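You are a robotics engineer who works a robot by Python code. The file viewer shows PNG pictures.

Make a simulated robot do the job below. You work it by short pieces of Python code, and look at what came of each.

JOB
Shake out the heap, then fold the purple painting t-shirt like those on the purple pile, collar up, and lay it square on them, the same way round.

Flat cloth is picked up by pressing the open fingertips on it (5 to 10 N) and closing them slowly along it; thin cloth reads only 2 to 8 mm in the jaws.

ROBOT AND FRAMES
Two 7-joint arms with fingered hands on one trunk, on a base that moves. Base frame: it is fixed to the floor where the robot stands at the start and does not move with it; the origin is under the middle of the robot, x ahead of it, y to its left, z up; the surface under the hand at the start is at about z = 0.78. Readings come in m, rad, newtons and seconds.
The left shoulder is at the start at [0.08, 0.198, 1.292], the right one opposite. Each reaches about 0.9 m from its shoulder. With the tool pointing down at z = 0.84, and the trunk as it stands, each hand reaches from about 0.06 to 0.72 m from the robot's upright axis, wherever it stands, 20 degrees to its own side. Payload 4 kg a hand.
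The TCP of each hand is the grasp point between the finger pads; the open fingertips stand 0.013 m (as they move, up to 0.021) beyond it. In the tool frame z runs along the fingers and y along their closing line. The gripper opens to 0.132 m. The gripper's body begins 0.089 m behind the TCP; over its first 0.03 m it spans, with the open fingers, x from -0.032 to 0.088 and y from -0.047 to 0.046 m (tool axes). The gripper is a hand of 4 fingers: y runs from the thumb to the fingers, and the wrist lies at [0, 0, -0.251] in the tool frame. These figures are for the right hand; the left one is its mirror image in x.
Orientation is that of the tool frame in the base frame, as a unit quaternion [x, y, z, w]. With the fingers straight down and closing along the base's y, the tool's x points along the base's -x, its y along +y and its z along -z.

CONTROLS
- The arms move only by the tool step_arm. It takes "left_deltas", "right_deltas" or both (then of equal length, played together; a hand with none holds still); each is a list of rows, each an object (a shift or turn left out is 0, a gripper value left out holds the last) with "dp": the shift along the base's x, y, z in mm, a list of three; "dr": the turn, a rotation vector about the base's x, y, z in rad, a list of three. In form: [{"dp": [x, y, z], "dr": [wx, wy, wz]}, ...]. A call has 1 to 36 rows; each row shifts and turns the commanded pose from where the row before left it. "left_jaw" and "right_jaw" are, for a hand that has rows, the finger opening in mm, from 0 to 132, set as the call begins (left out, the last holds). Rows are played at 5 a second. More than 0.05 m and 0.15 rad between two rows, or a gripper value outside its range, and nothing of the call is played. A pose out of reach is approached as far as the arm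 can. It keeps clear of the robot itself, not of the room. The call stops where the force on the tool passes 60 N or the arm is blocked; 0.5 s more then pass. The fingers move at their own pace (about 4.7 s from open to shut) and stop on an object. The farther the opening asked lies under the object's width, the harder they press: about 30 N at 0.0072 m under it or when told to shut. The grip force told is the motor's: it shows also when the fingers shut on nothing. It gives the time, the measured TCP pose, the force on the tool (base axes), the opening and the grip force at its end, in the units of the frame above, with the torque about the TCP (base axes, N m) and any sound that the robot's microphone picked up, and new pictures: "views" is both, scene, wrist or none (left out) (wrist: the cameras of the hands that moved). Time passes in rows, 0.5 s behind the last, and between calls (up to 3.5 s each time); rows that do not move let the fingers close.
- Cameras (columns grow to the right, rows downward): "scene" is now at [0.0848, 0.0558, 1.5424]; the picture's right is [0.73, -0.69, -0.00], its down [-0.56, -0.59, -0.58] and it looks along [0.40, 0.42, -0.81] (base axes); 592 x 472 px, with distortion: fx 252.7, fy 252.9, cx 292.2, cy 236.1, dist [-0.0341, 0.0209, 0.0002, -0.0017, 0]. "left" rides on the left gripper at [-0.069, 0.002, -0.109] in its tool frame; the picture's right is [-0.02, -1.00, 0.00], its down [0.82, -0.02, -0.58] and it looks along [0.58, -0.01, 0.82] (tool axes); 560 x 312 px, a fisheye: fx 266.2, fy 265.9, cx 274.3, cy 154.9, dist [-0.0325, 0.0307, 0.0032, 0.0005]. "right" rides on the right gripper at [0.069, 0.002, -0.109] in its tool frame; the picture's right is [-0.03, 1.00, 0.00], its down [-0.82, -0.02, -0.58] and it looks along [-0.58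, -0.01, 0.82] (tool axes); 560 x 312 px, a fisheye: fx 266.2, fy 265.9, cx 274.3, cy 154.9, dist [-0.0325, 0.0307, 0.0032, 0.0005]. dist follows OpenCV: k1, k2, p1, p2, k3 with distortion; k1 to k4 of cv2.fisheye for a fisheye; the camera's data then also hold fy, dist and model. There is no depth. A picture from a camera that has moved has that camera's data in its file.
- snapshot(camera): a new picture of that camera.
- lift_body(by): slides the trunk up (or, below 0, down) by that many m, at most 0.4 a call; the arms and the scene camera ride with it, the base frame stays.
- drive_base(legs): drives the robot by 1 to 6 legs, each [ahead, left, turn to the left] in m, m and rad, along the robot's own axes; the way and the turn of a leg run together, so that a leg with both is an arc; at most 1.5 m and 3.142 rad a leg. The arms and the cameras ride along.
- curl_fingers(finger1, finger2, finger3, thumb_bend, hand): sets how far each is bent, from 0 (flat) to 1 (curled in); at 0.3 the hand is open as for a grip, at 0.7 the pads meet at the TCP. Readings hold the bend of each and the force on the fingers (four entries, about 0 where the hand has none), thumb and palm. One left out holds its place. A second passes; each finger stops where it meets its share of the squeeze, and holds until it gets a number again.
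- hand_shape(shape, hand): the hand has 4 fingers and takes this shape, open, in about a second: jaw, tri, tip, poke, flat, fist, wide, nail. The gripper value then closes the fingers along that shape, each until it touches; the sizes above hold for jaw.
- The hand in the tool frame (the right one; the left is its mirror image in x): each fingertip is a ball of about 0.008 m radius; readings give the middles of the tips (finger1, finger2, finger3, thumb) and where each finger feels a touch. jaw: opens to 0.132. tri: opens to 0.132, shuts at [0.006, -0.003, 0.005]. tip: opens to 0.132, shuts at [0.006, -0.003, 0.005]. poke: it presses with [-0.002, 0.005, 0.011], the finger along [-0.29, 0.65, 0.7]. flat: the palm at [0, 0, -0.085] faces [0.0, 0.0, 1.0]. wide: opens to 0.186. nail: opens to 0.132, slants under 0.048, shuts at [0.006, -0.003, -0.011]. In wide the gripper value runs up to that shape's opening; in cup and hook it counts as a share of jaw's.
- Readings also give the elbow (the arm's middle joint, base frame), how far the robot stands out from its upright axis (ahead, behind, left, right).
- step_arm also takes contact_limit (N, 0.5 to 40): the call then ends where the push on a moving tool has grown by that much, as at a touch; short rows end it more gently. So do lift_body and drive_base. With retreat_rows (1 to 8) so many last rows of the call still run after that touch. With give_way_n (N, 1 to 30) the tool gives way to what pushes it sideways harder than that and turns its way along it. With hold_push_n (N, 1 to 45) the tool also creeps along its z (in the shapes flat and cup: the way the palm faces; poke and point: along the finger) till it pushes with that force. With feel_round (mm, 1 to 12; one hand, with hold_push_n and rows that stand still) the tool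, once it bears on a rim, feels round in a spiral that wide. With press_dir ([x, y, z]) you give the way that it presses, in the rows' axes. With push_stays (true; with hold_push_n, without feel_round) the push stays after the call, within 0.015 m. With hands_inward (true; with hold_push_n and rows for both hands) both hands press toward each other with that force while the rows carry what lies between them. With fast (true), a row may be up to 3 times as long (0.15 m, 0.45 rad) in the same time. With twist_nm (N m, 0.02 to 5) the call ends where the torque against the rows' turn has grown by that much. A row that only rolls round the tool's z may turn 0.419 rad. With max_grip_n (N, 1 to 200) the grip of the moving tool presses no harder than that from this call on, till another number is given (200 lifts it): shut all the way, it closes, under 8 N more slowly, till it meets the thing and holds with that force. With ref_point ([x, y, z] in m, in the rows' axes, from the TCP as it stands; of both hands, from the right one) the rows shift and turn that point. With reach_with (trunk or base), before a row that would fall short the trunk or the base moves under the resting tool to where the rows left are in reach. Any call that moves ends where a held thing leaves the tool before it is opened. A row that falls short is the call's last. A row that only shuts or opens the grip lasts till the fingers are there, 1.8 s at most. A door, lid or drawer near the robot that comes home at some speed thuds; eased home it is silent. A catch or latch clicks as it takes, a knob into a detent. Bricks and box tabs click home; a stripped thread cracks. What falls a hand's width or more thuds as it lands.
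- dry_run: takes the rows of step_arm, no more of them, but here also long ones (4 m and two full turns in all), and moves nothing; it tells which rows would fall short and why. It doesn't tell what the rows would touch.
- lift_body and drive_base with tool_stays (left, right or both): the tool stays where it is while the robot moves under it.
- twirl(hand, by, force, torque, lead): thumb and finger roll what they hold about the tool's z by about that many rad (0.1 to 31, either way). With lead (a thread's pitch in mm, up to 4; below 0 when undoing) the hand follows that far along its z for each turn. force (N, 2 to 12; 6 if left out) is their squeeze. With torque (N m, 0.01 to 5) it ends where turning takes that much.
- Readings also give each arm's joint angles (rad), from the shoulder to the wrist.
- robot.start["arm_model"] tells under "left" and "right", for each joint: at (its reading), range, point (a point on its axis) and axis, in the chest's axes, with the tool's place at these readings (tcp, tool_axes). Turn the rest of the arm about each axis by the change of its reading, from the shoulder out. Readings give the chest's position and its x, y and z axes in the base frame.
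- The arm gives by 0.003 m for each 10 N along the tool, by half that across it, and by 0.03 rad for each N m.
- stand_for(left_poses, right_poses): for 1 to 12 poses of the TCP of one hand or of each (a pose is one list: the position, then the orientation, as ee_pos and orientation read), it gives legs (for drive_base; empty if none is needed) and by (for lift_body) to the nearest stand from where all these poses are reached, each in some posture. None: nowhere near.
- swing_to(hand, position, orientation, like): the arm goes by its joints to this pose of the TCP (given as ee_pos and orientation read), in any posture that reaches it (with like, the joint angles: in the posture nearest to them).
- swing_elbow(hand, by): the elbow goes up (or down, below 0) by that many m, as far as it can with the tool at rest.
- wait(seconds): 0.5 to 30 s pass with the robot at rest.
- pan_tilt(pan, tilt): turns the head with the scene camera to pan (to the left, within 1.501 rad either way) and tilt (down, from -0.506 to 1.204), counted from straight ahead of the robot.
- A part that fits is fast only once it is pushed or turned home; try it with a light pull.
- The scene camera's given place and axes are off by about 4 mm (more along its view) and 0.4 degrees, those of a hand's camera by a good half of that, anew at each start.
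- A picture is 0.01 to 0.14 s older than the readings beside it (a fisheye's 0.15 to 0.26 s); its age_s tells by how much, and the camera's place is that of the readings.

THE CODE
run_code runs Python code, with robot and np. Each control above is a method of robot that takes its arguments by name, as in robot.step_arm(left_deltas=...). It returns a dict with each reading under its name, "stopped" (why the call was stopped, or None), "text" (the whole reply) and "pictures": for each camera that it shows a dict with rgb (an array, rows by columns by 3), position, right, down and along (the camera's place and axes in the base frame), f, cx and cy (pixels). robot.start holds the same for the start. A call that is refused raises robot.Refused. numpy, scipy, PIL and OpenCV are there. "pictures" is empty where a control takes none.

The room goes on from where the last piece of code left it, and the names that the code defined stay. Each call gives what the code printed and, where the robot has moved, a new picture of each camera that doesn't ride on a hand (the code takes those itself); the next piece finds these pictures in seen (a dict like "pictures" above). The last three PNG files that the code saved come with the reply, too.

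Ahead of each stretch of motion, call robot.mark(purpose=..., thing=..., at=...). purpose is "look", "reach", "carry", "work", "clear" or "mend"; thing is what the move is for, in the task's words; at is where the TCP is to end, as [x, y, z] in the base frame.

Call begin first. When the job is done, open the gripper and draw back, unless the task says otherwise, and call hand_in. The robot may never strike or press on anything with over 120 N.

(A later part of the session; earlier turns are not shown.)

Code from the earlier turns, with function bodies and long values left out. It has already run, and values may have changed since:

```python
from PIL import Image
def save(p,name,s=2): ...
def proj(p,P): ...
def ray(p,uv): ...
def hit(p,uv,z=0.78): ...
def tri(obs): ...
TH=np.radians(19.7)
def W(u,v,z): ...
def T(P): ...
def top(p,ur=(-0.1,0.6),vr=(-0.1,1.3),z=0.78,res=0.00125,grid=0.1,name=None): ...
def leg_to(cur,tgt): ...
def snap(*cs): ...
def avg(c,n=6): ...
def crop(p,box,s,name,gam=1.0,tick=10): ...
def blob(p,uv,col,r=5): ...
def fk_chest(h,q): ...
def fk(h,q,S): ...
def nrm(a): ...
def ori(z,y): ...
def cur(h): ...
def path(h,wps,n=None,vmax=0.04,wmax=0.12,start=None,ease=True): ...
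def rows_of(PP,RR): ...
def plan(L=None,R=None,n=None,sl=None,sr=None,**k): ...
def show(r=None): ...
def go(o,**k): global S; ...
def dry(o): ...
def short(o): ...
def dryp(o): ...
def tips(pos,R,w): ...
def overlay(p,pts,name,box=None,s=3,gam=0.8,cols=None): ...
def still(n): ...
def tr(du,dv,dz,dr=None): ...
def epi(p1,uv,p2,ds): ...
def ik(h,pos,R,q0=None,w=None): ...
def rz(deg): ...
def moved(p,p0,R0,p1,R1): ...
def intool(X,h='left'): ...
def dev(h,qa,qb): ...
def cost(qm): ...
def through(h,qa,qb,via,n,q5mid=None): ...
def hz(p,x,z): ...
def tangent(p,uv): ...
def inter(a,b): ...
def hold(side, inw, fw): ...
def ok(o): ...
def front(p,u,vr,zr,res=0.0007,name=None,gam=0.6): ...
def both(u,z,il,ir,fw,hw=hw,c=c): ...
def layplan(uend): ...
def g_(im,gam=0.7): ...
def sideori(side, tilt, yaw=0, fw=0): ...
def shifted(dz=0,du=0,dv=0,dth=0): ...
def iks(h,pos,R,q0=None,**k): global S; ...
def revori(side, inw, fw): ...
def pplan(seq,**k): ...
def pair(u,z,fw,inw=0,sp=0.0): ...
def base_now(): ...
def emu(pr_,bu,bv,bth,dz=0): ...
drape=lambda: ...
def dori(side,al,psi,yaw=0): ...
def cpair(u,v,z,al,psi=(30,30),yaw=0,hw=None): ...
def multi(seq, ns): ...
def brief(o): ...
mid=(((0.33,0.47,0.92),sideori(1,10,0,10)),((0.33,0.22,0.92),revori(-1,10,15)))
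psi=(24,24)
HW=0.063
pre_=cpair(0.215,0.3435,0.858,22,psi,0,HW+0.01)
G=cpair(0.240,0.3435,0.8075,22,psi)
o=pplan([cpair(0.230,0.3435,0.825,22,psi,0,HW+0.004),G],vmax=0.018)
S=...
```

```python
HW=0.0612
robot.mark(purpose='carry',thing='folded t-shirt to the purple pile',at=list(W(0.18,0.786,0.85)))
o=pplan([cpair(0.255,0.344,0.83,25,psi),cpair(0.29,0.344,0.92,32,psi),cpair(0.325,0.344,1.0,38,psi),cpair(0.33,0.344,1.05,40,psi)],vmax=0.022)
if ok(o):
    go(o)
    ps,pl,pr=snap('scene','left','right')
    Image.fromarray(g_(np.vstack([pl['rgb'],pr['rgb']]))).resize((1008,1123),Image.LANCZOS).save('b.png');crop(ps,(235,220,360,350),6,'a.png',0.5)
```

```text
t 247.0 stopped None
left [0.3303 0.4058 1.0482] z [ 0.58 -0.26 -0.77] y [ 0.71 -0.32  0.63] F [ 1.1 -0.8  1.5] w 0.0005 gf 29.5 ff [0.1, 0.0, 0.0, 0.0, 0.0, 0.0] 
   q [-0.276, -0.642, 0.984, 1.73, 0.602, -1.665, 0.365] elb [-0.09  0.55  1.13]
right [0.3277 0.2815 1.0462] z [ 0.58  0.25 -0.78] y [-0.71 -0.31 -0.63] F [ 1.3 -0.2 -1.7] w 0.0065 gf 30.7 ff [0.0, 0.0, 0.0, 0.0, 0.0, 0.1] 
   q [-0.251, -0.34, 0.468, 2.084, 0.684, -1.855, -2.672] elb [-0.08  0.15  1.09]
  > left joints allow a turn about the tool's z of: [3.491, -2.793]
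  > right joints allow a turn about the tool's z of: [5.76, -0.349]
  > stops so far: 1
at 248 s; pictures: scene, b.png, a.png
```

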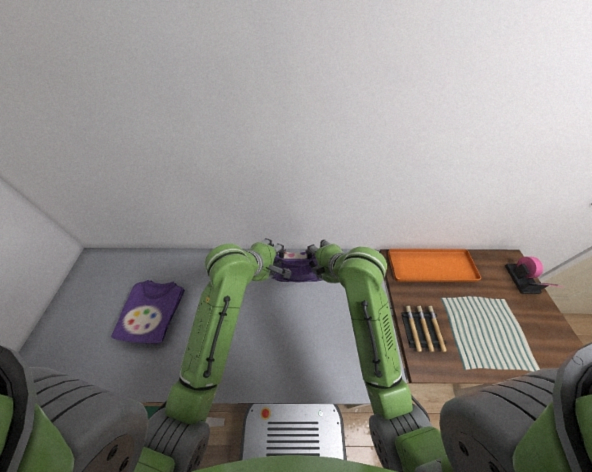

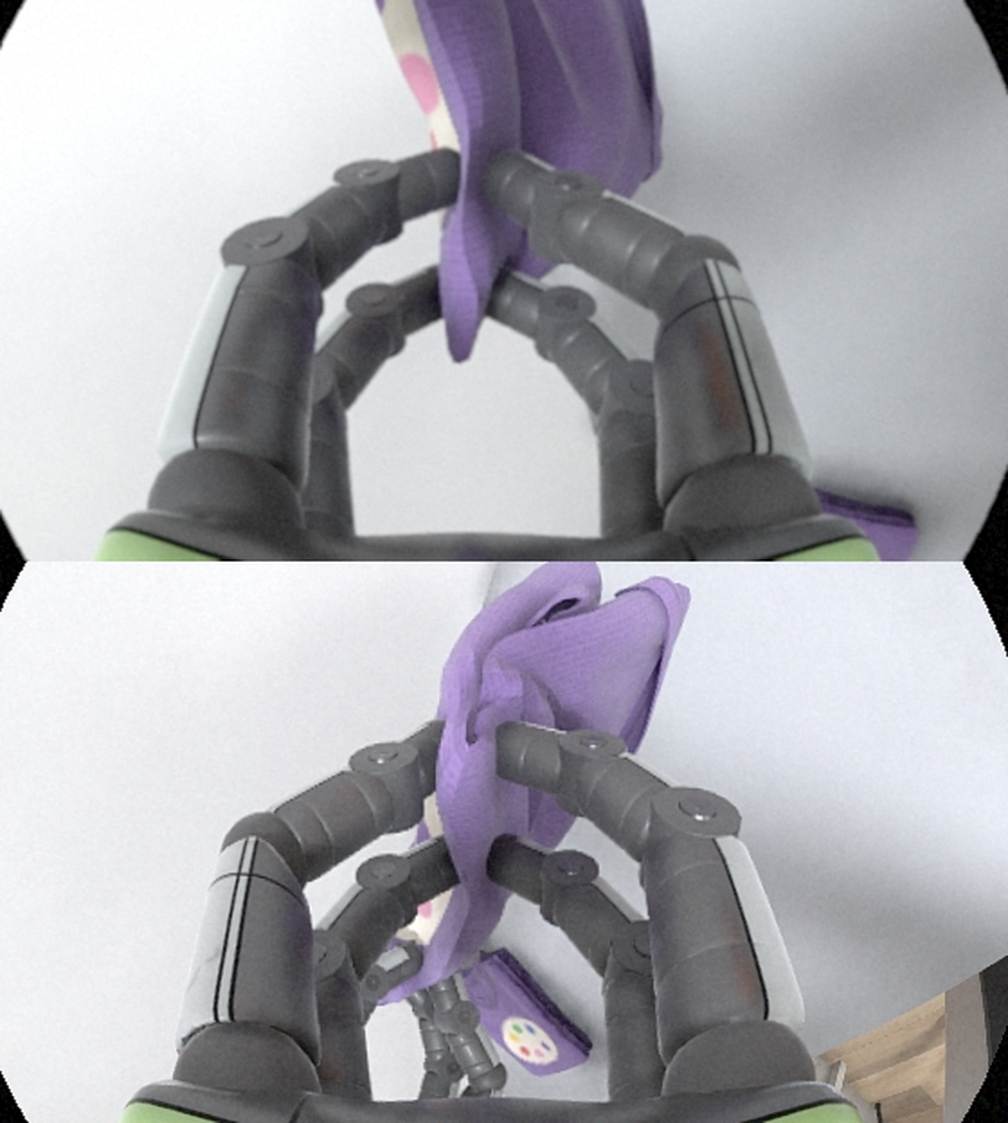

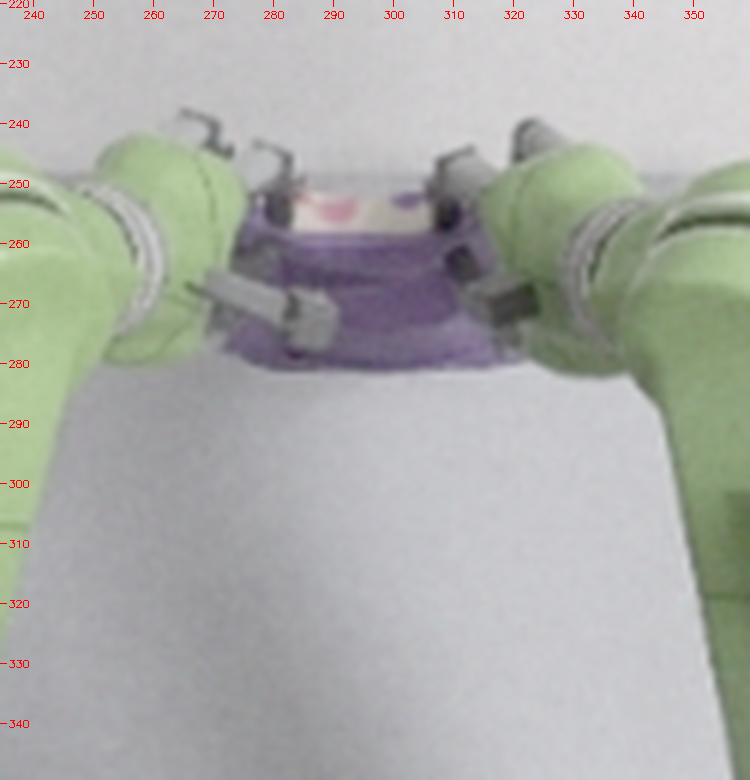

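```python
for n,o in dict(hemR=[(pr,(382,14)),(ps,(322,278))],hemL=[(pl,(367,85)),(ps,(273,279))]).items():
    X,e=tri(o);print(n,T(X).round(3),e)
tg=W(-0.17,0.375,0);lg=leg_to(S['robot x, y, heading'],(tg[0],tg[1],TH+np.radians(23)));print(lg)
S=robot.drive_base(legs=[lg]);show();print(base_now())
ps=avg('scene',3);P16=dict(scene=ps)
Image.fromarray(g_(top(ps,ur=(0.12,0.42),vr=(0.70,1.0),z=0.824,res=0.0005,grid=0.05),0.6)).save('a.png')
rest=[cpair(0.385,0.833,1.01,42,psi,-4),cpair(0.30,0.839,0.94,45,psi,-4),cpair(0.18,0.847,0.85,48,psi,-4),cpair(0.14,0.85,0.88,48,psi,-4,0.09)]
o=pplan([cpair(0.375,0.825,1.05,42,psi,-4)],vmax=0.025)
print(brief(multi([cpair(0.375,0.825,1.05,42,psi,-4)]+rest,[12,3,6,8,4])))
```

```text
hemR [0.364 0.241 0.865] [array([-5.5,  0.9]), array([1.1, 1.3])]
hemL [0.34  0.412 0.908] [array([-1.1,  1.5]), array([0.3, 0.4])]
[-0.005572396902949201, 0.03181584440325893, 0.38925559060157877]
t 249.1 stopped None
left [0.2551 0.6224 1.0489] z [ 0.64 -0.02 -0.77] y [ 0.76 -0.01  0.64] F [ 1.6 -1.3  2.2] w 0.0005 gf 29.7 ff [0.0, 0.0, 0.0, 0.0, 0.1, 0.1] 
   q [-0.272, -0.646, 0.979, 1.737, 0.604, -1.651, 0.353] elb [-0.19  0.59  1.13]
right [0.3007 0.5069 1.0466] z [ 0.44  0.46 -0.78] y [-0.53 -0.56 -0.63] F [-0.1  1.  -0.6] w 0.0065 gf 29.6 ff [0.0, 0.0, 0.1, 0.0, 0.0, 0.0] 
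   q [-0.253, -0.34, 0.468, 2.082, 0.682, -1.855, -2.67] elb [-0.02  0.23  1.09]
  > stops so far: 1
(np.float64(-0.170013948302828), np.float64(0.37240771659900296), np.float64(0.4061701373571171))
OK
at 251 s; pictures: scene, a.png
```

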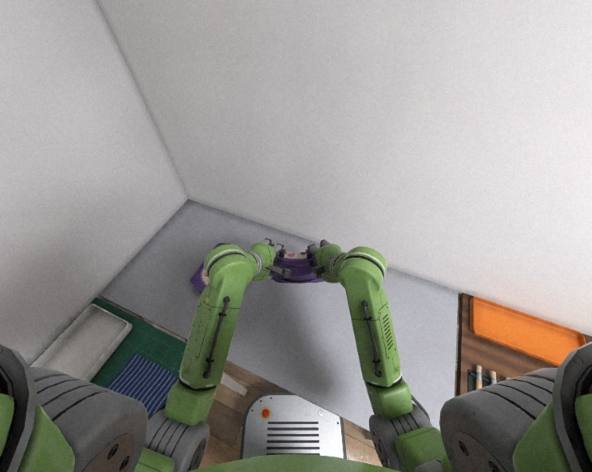

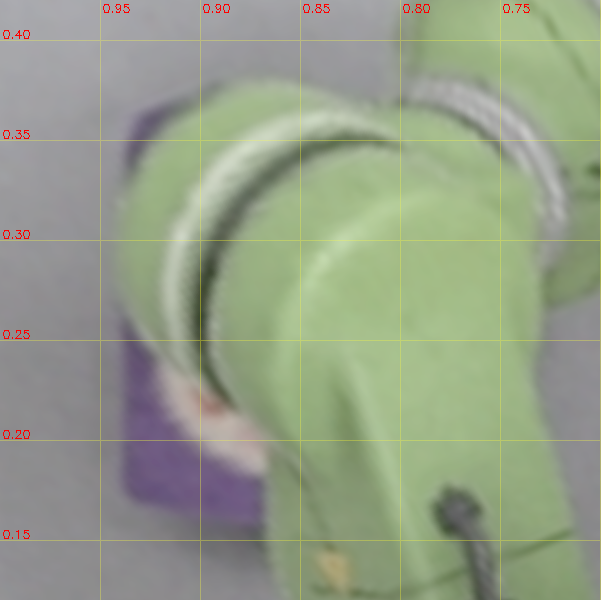

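```python
o=pplan([cpair(0.33,0.70,1.05,41,psi,9),cpair(0.375,0.835,1.04,42,psi,-3.5)],vmax=0.022)
if ok(o):
    go(o)
    ps,pl,pr=avg('scene',2),avg('left',2),avg('right',2);P17=dict(scene=ps,left=pl,right=pr)
    Image.fromarray(g_(np.vstack([pl['rgb'],pr['rgb']]))).resize((1008,1123),Image.LANCZOS).save('b.png');crop(ps,(130,190,290,330),6,'a.png',0.5)
```

```text
t 254.9 stopped None
left [0.3794 0.8948 1.0399] z [ 0.6  -0.3  -0.74] y [ 0.66 -0.34  0.67] F [0.3 0.2 2.8] w 0.0005 gf 29.8 ff [0.0, 0.0, 0.0, 0.1, 0.0, 0.1] 
   q [0.349, 0.522, 0.539, 0.681, 1.239, -1.773, -0.658] elb [0.   0.76 1.21]
right [0.372  0.7726 1.0398] z [ 0.63  0.24 -0.74] y [-0.69 -0.26 -0.67] F [ 0.5  0.3 -2.2] w 0.0065 gf 30.1 ff [0.0, 0.1, 0.1, 0.0, 0.1, 0.0] 
   q [-0.716, 0.564, 0.23, 1.068, -0.035, -1.567, -1.929] elb [0.08 0.44 1.18]
  > left joints allow a turn about the tool's z of: [2.443, -3.84]
  > right joints allow a turn about the tool's z of: [4.887, -1.047]
  > stops so far: 1
at 256 s; pictures: scene, b.png, a.png
```

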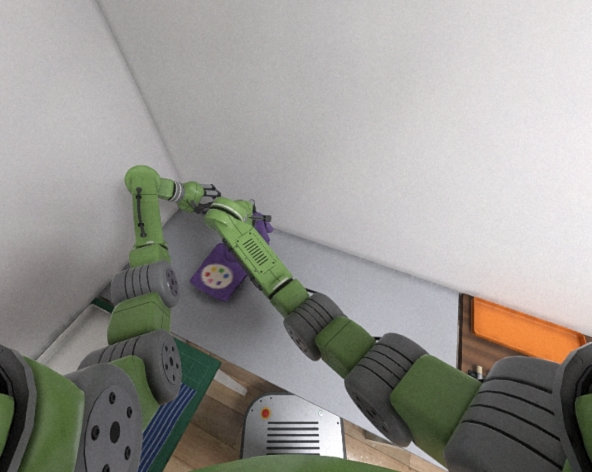

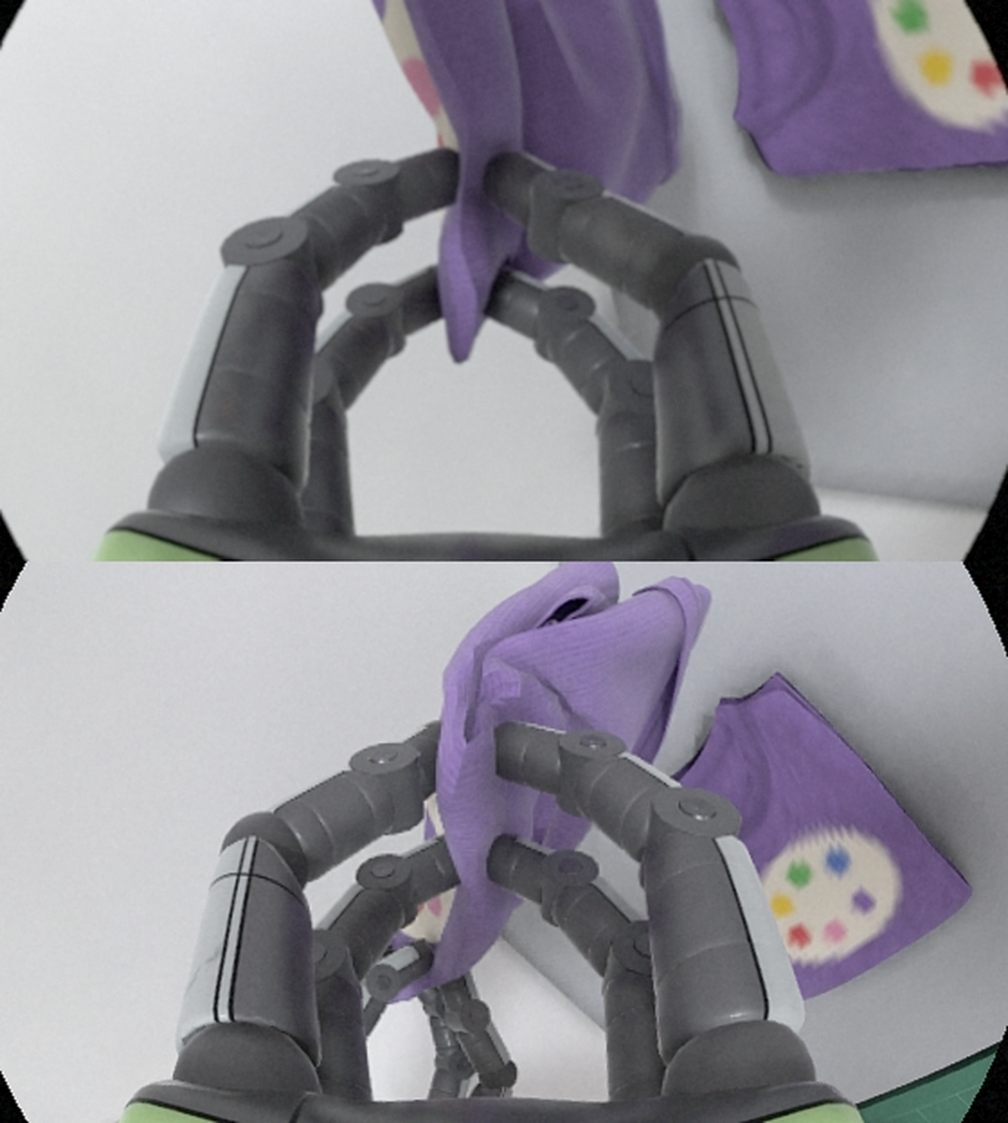

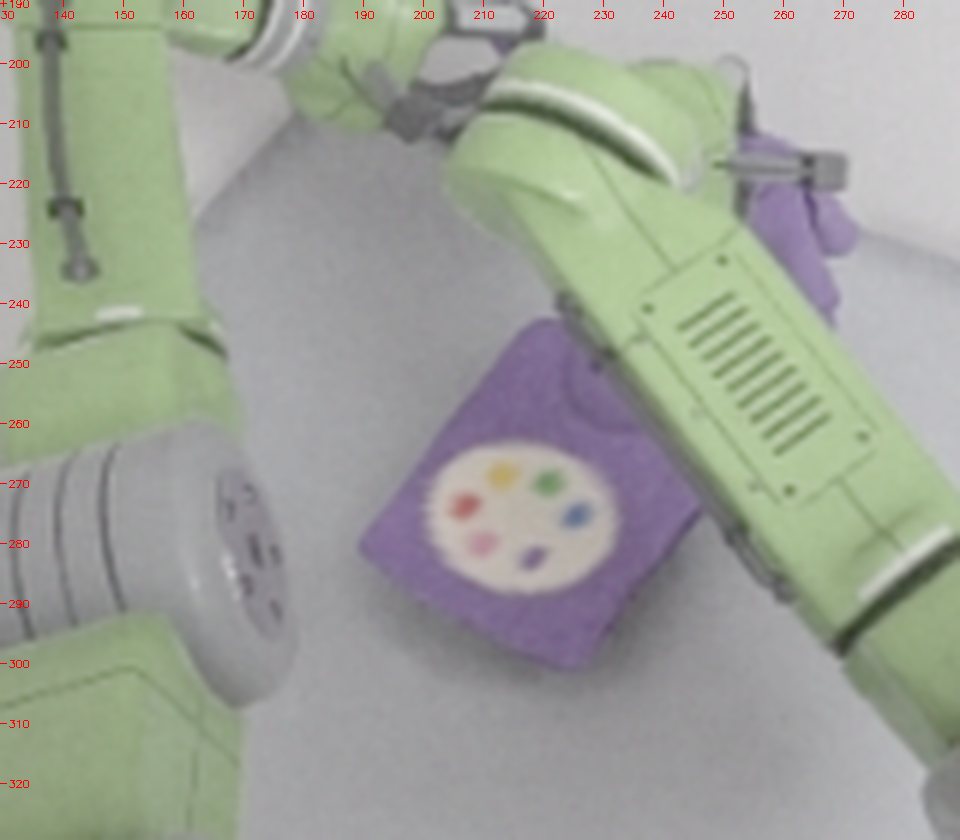

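```python
ob=[(pl,blob(pl,(506,9),'g',8)),(pr,blob(pr,(444,174),'g',7)),(ps,blob(ps,(220.5,270),'g',3))];X,e=tri(ob);print('green',T(X).round(3),e)
zt_=X[2]
for n,p,uv in (('farL',pl,(431,97)),('collL',pl,(408,65)),('farR',pr,(432,63)),('collR',pr,(400,76)),('nearR',pr,(540,183)),('nearL',ps,(189.5,280.5)),('nearR',ps,(226,301)),('leftedge',pl,(555,91))):
    print(n,T(hit(p,uv,zt_-0.003)).round(3))
for n,o in dict(hemR=[(pr,(393,17)),(ps,(268,242))],shR=[(pr,(335,2)),(ps,(271,229))]).items():
    X,e=tri(o);print(n,T(X).round(3),e)
```

```text
green [0.254 0.854 0.824] [array([-3.2, -1.4]), array([0. , 0.7]), array([-0.6,  0.4])]
farL [0.354 0.934 0.821]
collL [0.373 0.894 0.821]
farR [0.346 0.754 0.821]
collR [0.37  0.79  0.821]
nearR [0.159 0.773 0.821]
nearL [0.174 0.938 0.821]
nearR [0.16  0.771 0.821]
leftedge [0.213 0.941 0.821]
hemR [0.384 0.714 0.92 ] [array([-0.5, -3.6]), array([-0.8,  0.1])]
shR [0.421 0.719 0.948] [array([-2.7, -5.1]), array([-1. ,  0.5])]
at 256 s; pictures: none, as the robot has not moved
```

```python
def onpile(u,z,al,hw=None,dv=0): return cpair(u,0.855-0.061*(u-0.16)+dv,z,al,psi,-3.5,hw)
o=pplan([onpile(0.385,1.012,42),onpile(0.368,0.99,42),onpile(0.328,0.963,43),onpile(0.26,0.91,46),onpile(0.208,0.868,48)],vmax=0.014)
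if ok(o):
    go(o)
    ps,pl,pr=avg('scene',2),avg('left',2),avg('right',2);P18=dict(scene=ps,left=pl,right=pr)
    Image.fromarray(g_(np.vstack([pl['rgb'],pr['rgb']]))).resize((1008,1123),Image.LANCZOS).save('b.png')
    Image.fromarray(g_(top(ps,ur=(0.10,0.45),vr=(0.68,1.02),z=0.845,res=0.0005,grid=0.05),0.6)).save('a.png')
```

```text
t 261.9 stopped None
left [0.212  0.9123 0.8687] z [ 0.65 -0.34 -0.67] y [ 0.6  -0.32  0.74] F [ 0.5 -0.6  1.6] w 0.0007 gf 30.1 ff [0.0, 0.0, 0.0, 0.0, 0.0, 0.0] 
   q [0.663, 0.265, 0.37, 0.747, 1.368, -1.721, -1.178] elb [-0.09  0.74  1.13]
right [0.2044 0.7901 0.8676] z [ 0.69  0.26 -0.67] y [-0.63 -0.23 -0.74] F [ 1.2  2.  -1.8] w 0.0065 gf 29.6 ff [0.0, 0.0, 0.0, 0.0, 0.0, 0.0] 
   q [-1.065, 0.583, -0.023, 0.771, -0.506, -1.267, -1.339] elb [0.   0.44 1.14]
  > left joints allow a turn about the tool's z of: [1.745, -4.363]
  > right joints allow a turn about the tool's z of: [4.189, -1.571]
  > stops so far: 1
at 262 s; pictures: scene, b.png, a.png
```

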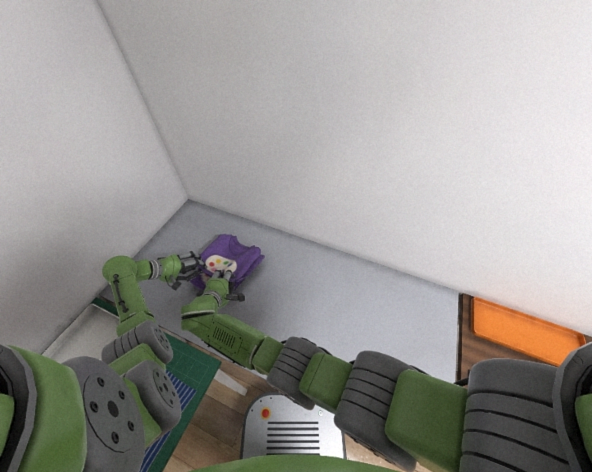

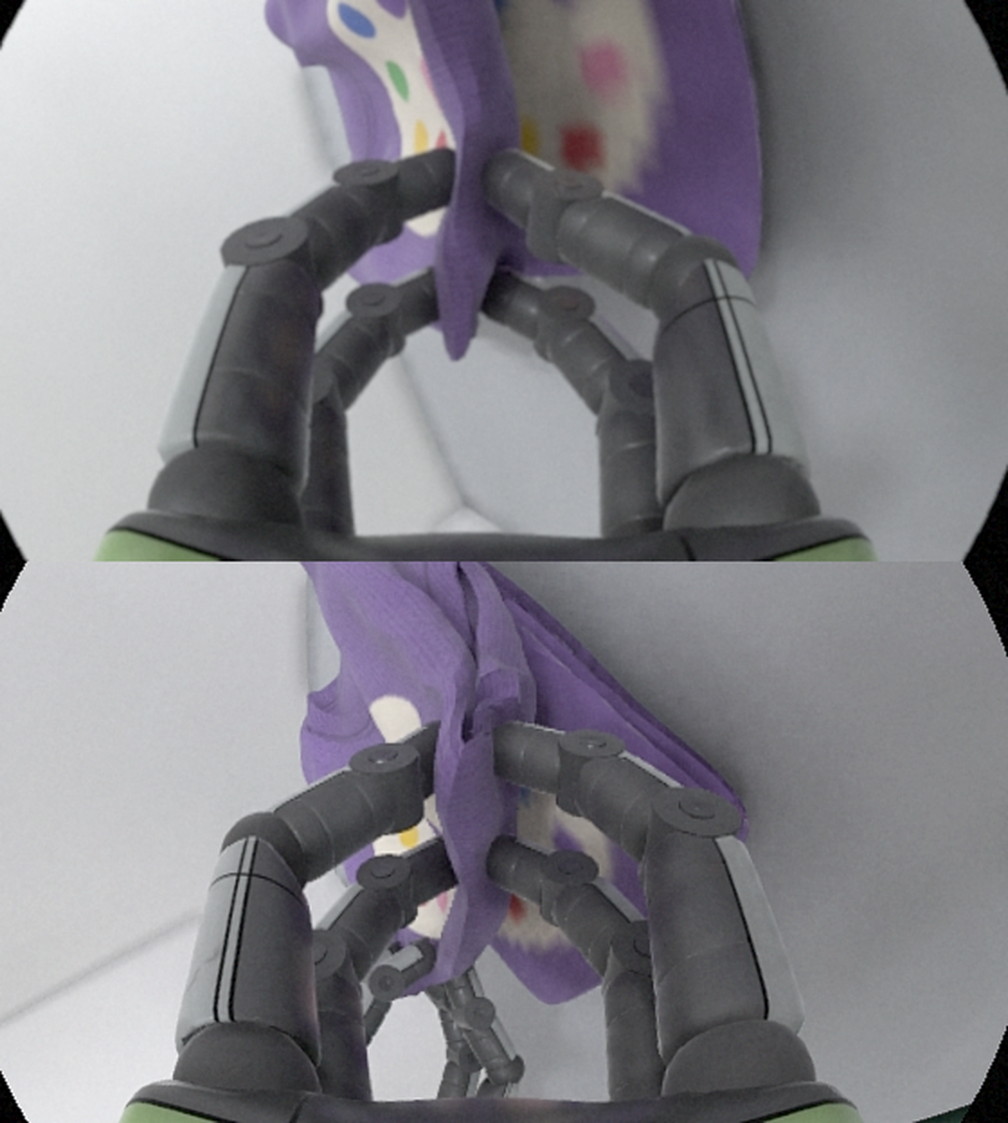

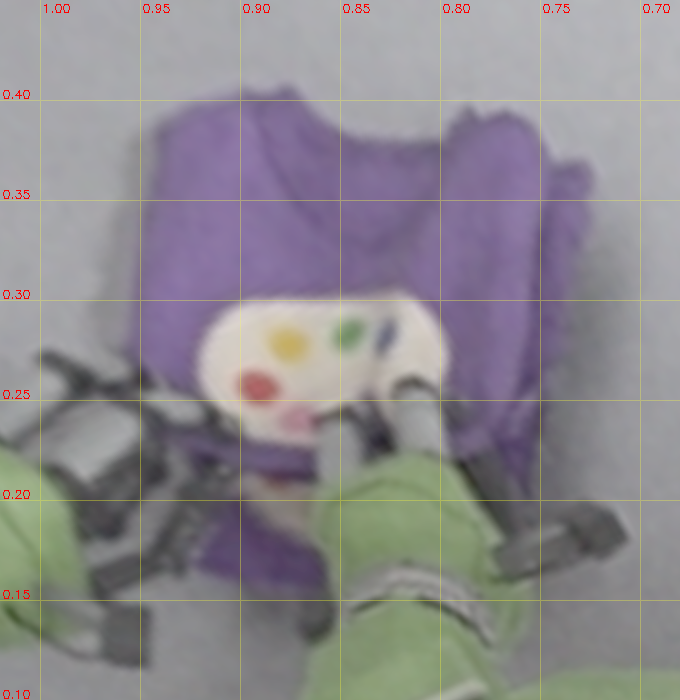

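```python
print(T(cur('left')[0]),T(cur('right')[0]))
```

```text
[0.08555803 0.88847768 0.8687    ] [0.03718667 0.77602337 0.8676    ]
at 262 s; pictures: none, as the robot has not moved
```

```python
print(cur('left')[0],cur('right')[0])
ps=avg('scene',6)
im=top(ps,(0.05,0.5),(0.62,1.08),z=0.845,res=0.0007,grid=0.05)
Image.fromarray(g_(im,0.7)).save('a.png')
pl,pr=snap('left','right')
Image.fromarray(np.vstack([g_(pl['rgb'],0.7),g_(pr['rgb'],0.7)])).resize((1120,1248)).save('b.png')
Image.fromarray(ps['rgb']).resize((1184,944)).save('c.png')
```

```text
[0.21204876 0.91231677 0.8687    ] [0.20441635 0.7901386  0.8676    ]
at 262 s; pictures: a.png, b.png, c.png
```

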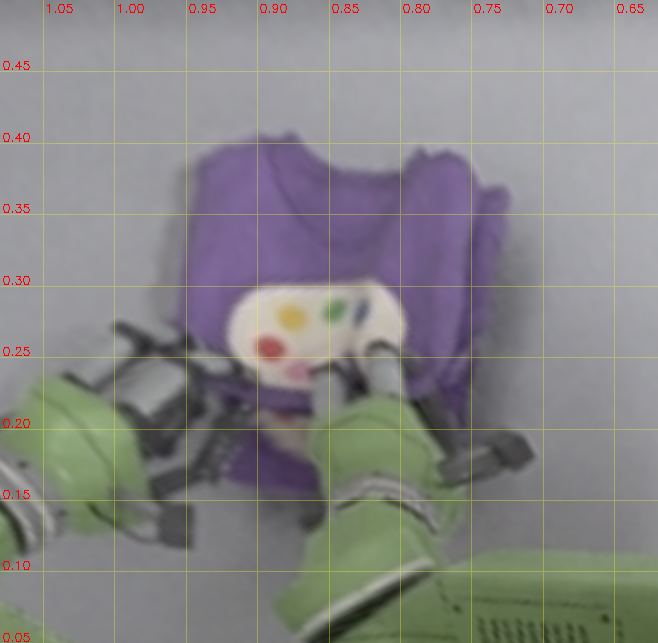

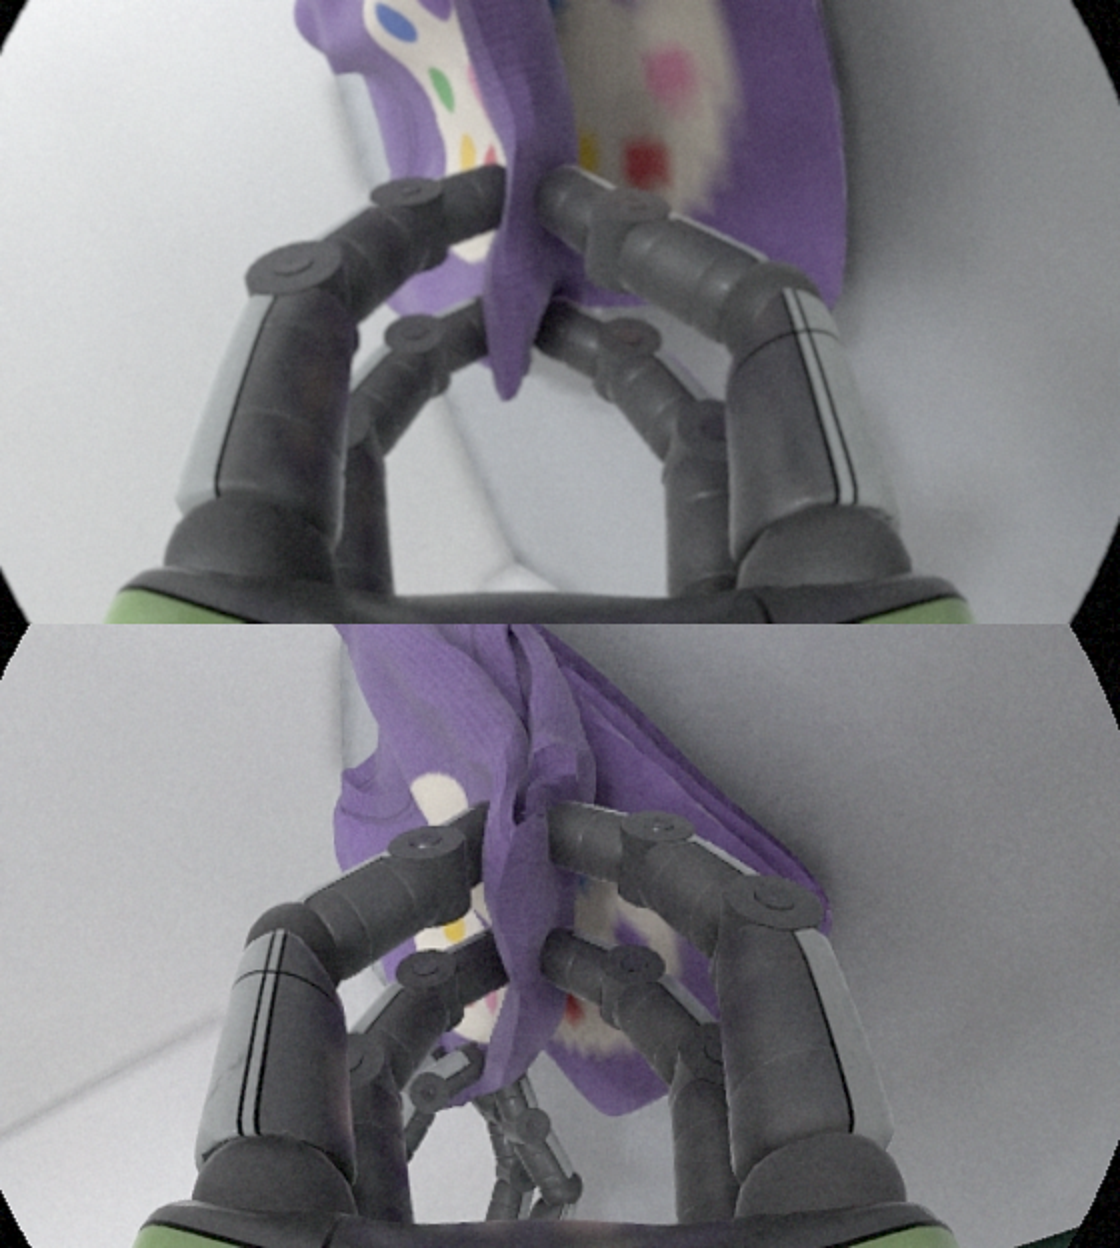

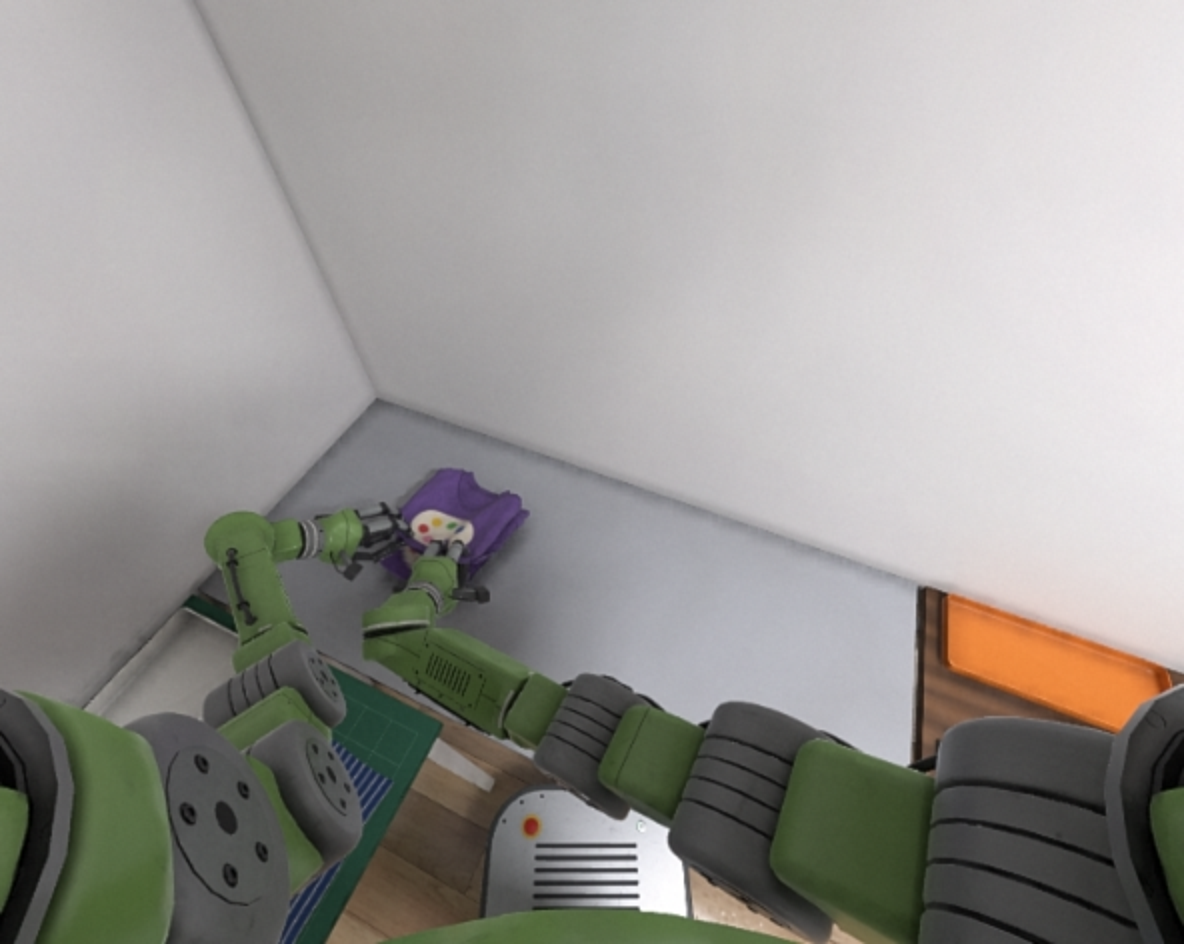

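```python
o=pplan([onpile(0.186,0.851,48,hw=0.063)],vmax=0.009)
print(len(o['left_deltas']))
if ok(o):
    robot.mark(purpose='carry',thing='folded purple t-shirt onto the purple pile',at=[float(x) for x in W(0.186,0.853,0.851)])
    go(o)
ps=avg('scene',6)
im=top(ps,(0.05,0.5),(0.62,1.08),z=0.845,res=0.0007,grid=0.05)
Image.fromarray(g_(im,0.7)).save('a.png')
pl,pr=snap('left','right')
Image.fromarray(np.vstack([g_(pl['rgb'],0.7),g_(pr['rgb'],0.7)])).resize((1120,1248)).save('b.png')
```

```text
5
t 263.4 stopped None
left [0.1897 0.9165 0.8504] z [ 0.66 -0.35 -0.67] y [ 0.59 -0.31  0.75] F [ 0.7 -0.6  0.1] w 0.0005 gf 29.9 ff [0.1, 0.1, 0.0, 0.1, 0.0, 0.0] 
   q [0.712, 0.279, 0.328, 0.717, 1.375, -1.716, -1.251] elb [-0.1   0.74  1.13]
right [0.1825 0.791  0.8514] z [ 0.7   0.26 -0.67] y [-0.63 -0.23 -0.74] F [0.7 1.3 0.5] w 0.0065 gf 29.8 ff [0.0, 0.1, 0.0, 0.0, 0.0, 0.0] 
   q [-1.112, 0.642, -0.072, 0.675, -0.562, -1.241, -1.236] elb [-0.01  0.45  1.15]
  > left joints allow a turn about the tool's z of: [1.745, -4.538]
  > right joints allow a turn about the tool's z of: [4.189, -1.745]
  > stops so far: 1
at 263 s; pictures: scene, a.png, b.png
```

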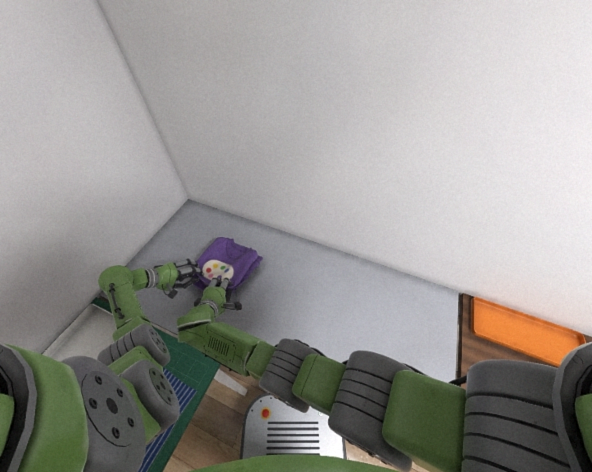

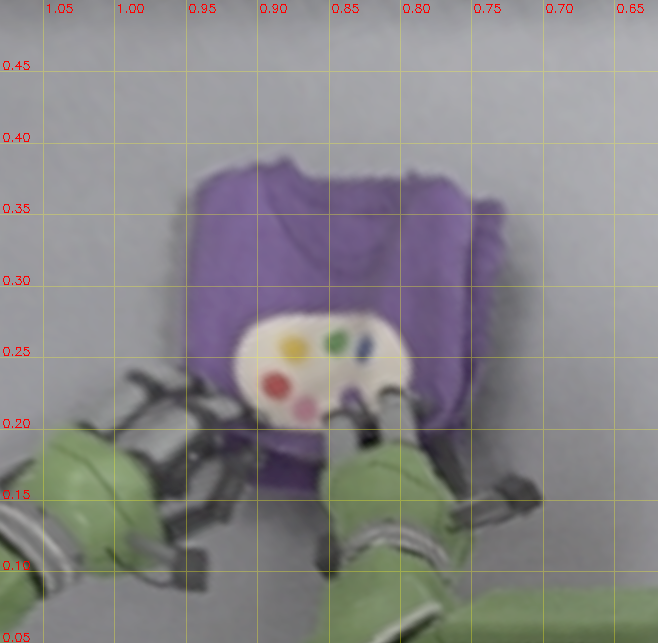

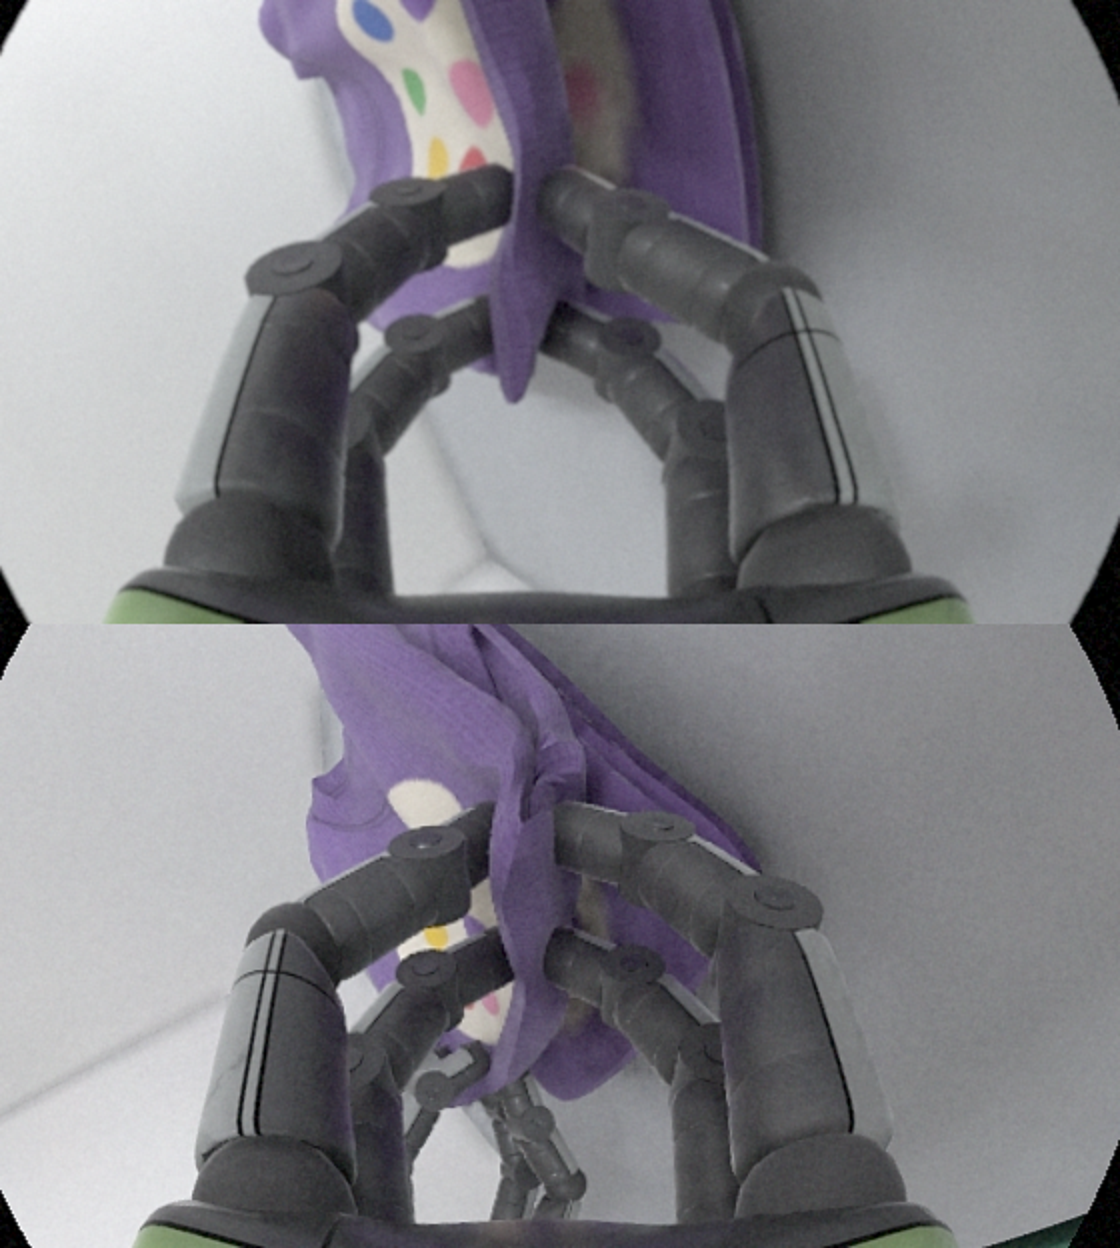

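```python
a=onpile(0.184,0.856,48,hw=0.063)
o1=pplan([a],n=4,ease=False)
o2=pplan([onpile(0.150,0.856,48,hw=0.075),onpile(0.115,0.868,48,hw=0.095),onpile(0.095,0.90,48,hw=0.11)],vmax=0.014,sl=a[0],sr=a[1])
o={k:o1[k]+o2[k] for k in o1}
print(len(o['left_deltas']))
print(ok(o))
print(T(S['chest_position']) if 'chest_position' in S else [k for k in S])
print(T(ps['position']))
```

```text
15
True
['stopped', 'text', 'clock', 'left_ee_pos', 'left_orientation', 'left_force', 'left_ft_torque', 'left_grip_width', 'left_grasp_force', 'left_shape', 'left_bend', 'left_finger forces', 'left_fingertips', 'left_joint angles', 'left_elbow', 'right_ee_pos', 'right_orientation', 'right_force', 'right_ft_torque', 'right_grip_width', 'right_grasp_force', 'right_shape', 'right_bend', 'right_finger forces', 'right_fingertips', 'right_joint angles', 'right_elbow', "left joints allow a turn about the tool's z of", "right joints allow a turn about the tool's z of", 'trunk travel left (down, up)', 'robot x, y, heading', 'stands out', 'chest position', 'chest axes', 'head pan, tilt', 'stops so far', 'pictures']
[-0.07323808  0.42049984  1.6607    ]
at 263 s; pictures: scene
```

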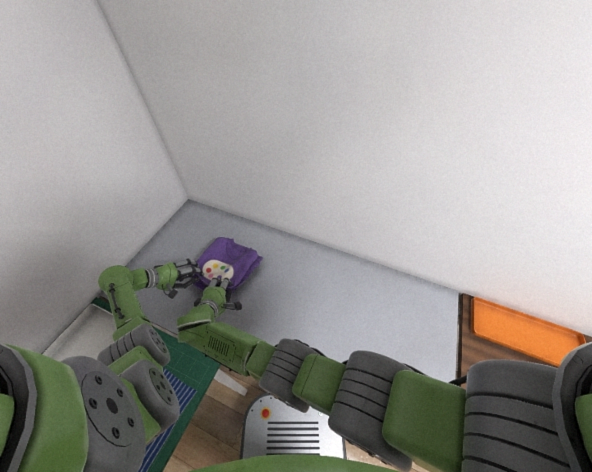

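```python
robot.mark(purpose='clear',thing='folded purple t-shirt on the pile',at=[float(x) for x in W(0.095,0.859,0.90)])
go(o,left_jaw=26,right_jaw=28)
ps=avg('scene',6)
im=top(ps,(0.05,0.5),(0.62,1.08),z=0.84,res=0.0007,grid=0.05)
Image.fromarray(g_(im,0.7)).save('a.png')
pl,pr=snap('left','right')
Image.fromarray(np.vstack([g_(pl['rgb'],0.7),g_(pr['rgb'],0.7)])).resize((1120,1248)).save('b.png')
```

```text
t 266.8 stopped None
left [0.1018 0.9684 0.9003] z [ 0.66 -0.35 -0.67] y [ 0.59 -0.31  0.75] F [-0.5 -0.4  0.9] w 0.0257 gf 0.1 ff [0.0, 0.0, 0.1, 0.1, 0.1, 0.0] 
   q [0.927, 0.253, 0.468, 0.724, 1.501, -2.049, -1.141] elb [-0.13  0.76  1.14]
right [0.0882 0.7484 0.9004] z [ 0.69  0.26 -0.67] y [-0.63 -0.24 -0.74] F [ 0.7  0.7 -1.4] w 0.0286 gf 0.1 ff [0.0, 0.0, 0.0, 0.0, 0.0, 0.0] 
   q [-1.309, 0.304, 0.145, 1.1, -0.326, -1.67, -1.192] elb [-0.04  0.38  1.11]
  > left joints allow a turn about the tool's z of: [0.524, -4.363]
  > right joints allow a turn about the tool's z of: [4.189, -1.745]
  > stops so far: 1
at 267 s; pictures: scene, a.png, b.png
```

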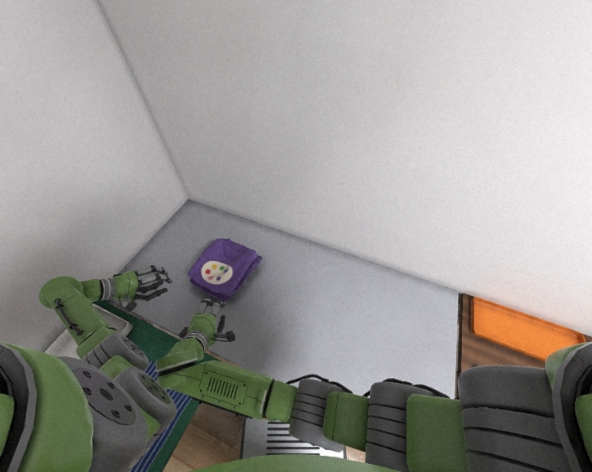

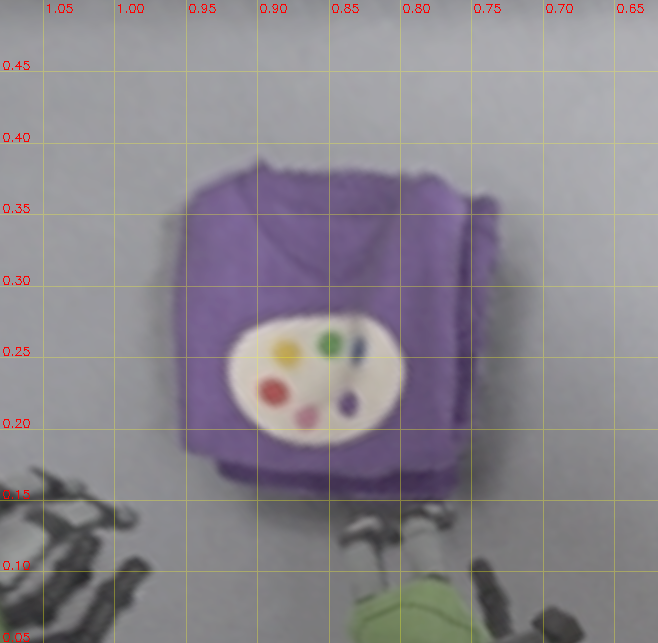

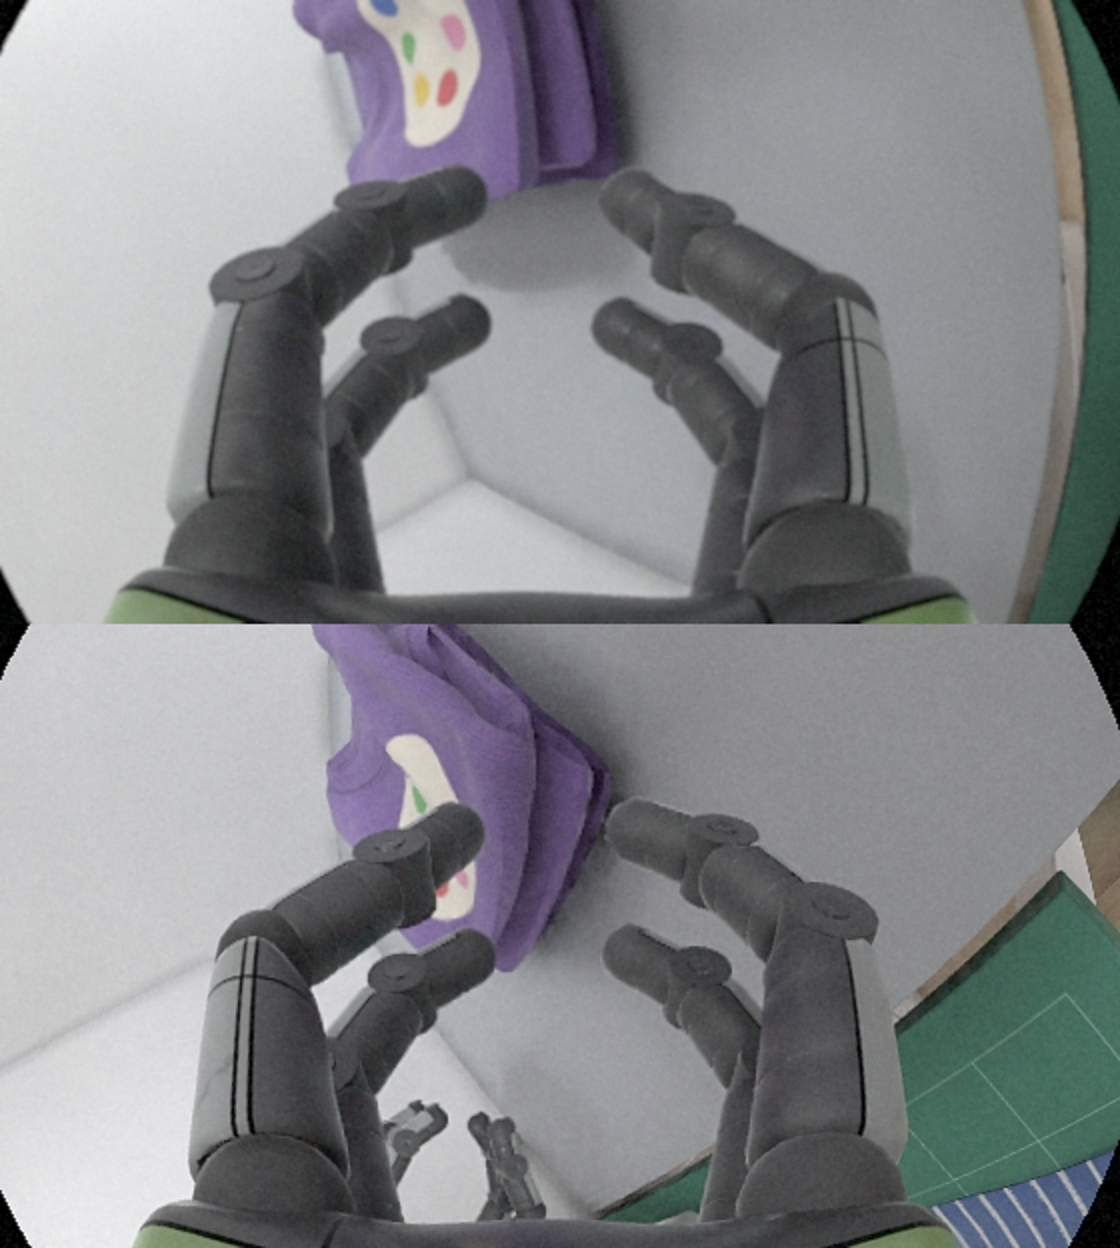

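```python
pl=avg('left',6);pr=avg('right',6);ps=avg('scene',10)
crop(pl,(120,0,340,130),5,'a.png',0.7,tick=10)
crop(pr,(140,0,340,190),5,'b.png',0.7,tick=10)
crop(ps,(175,225,280,315),10,'c.png',0.7,tick=10)
print(T(pl['position']),T(pr['position']))
```

```text
[-0.00178817  0.94458907  0.9749    ] [0.03611157 0.65411177 0.9732    ]
at 267 s; pictures: a.png, b.png, c.png
```

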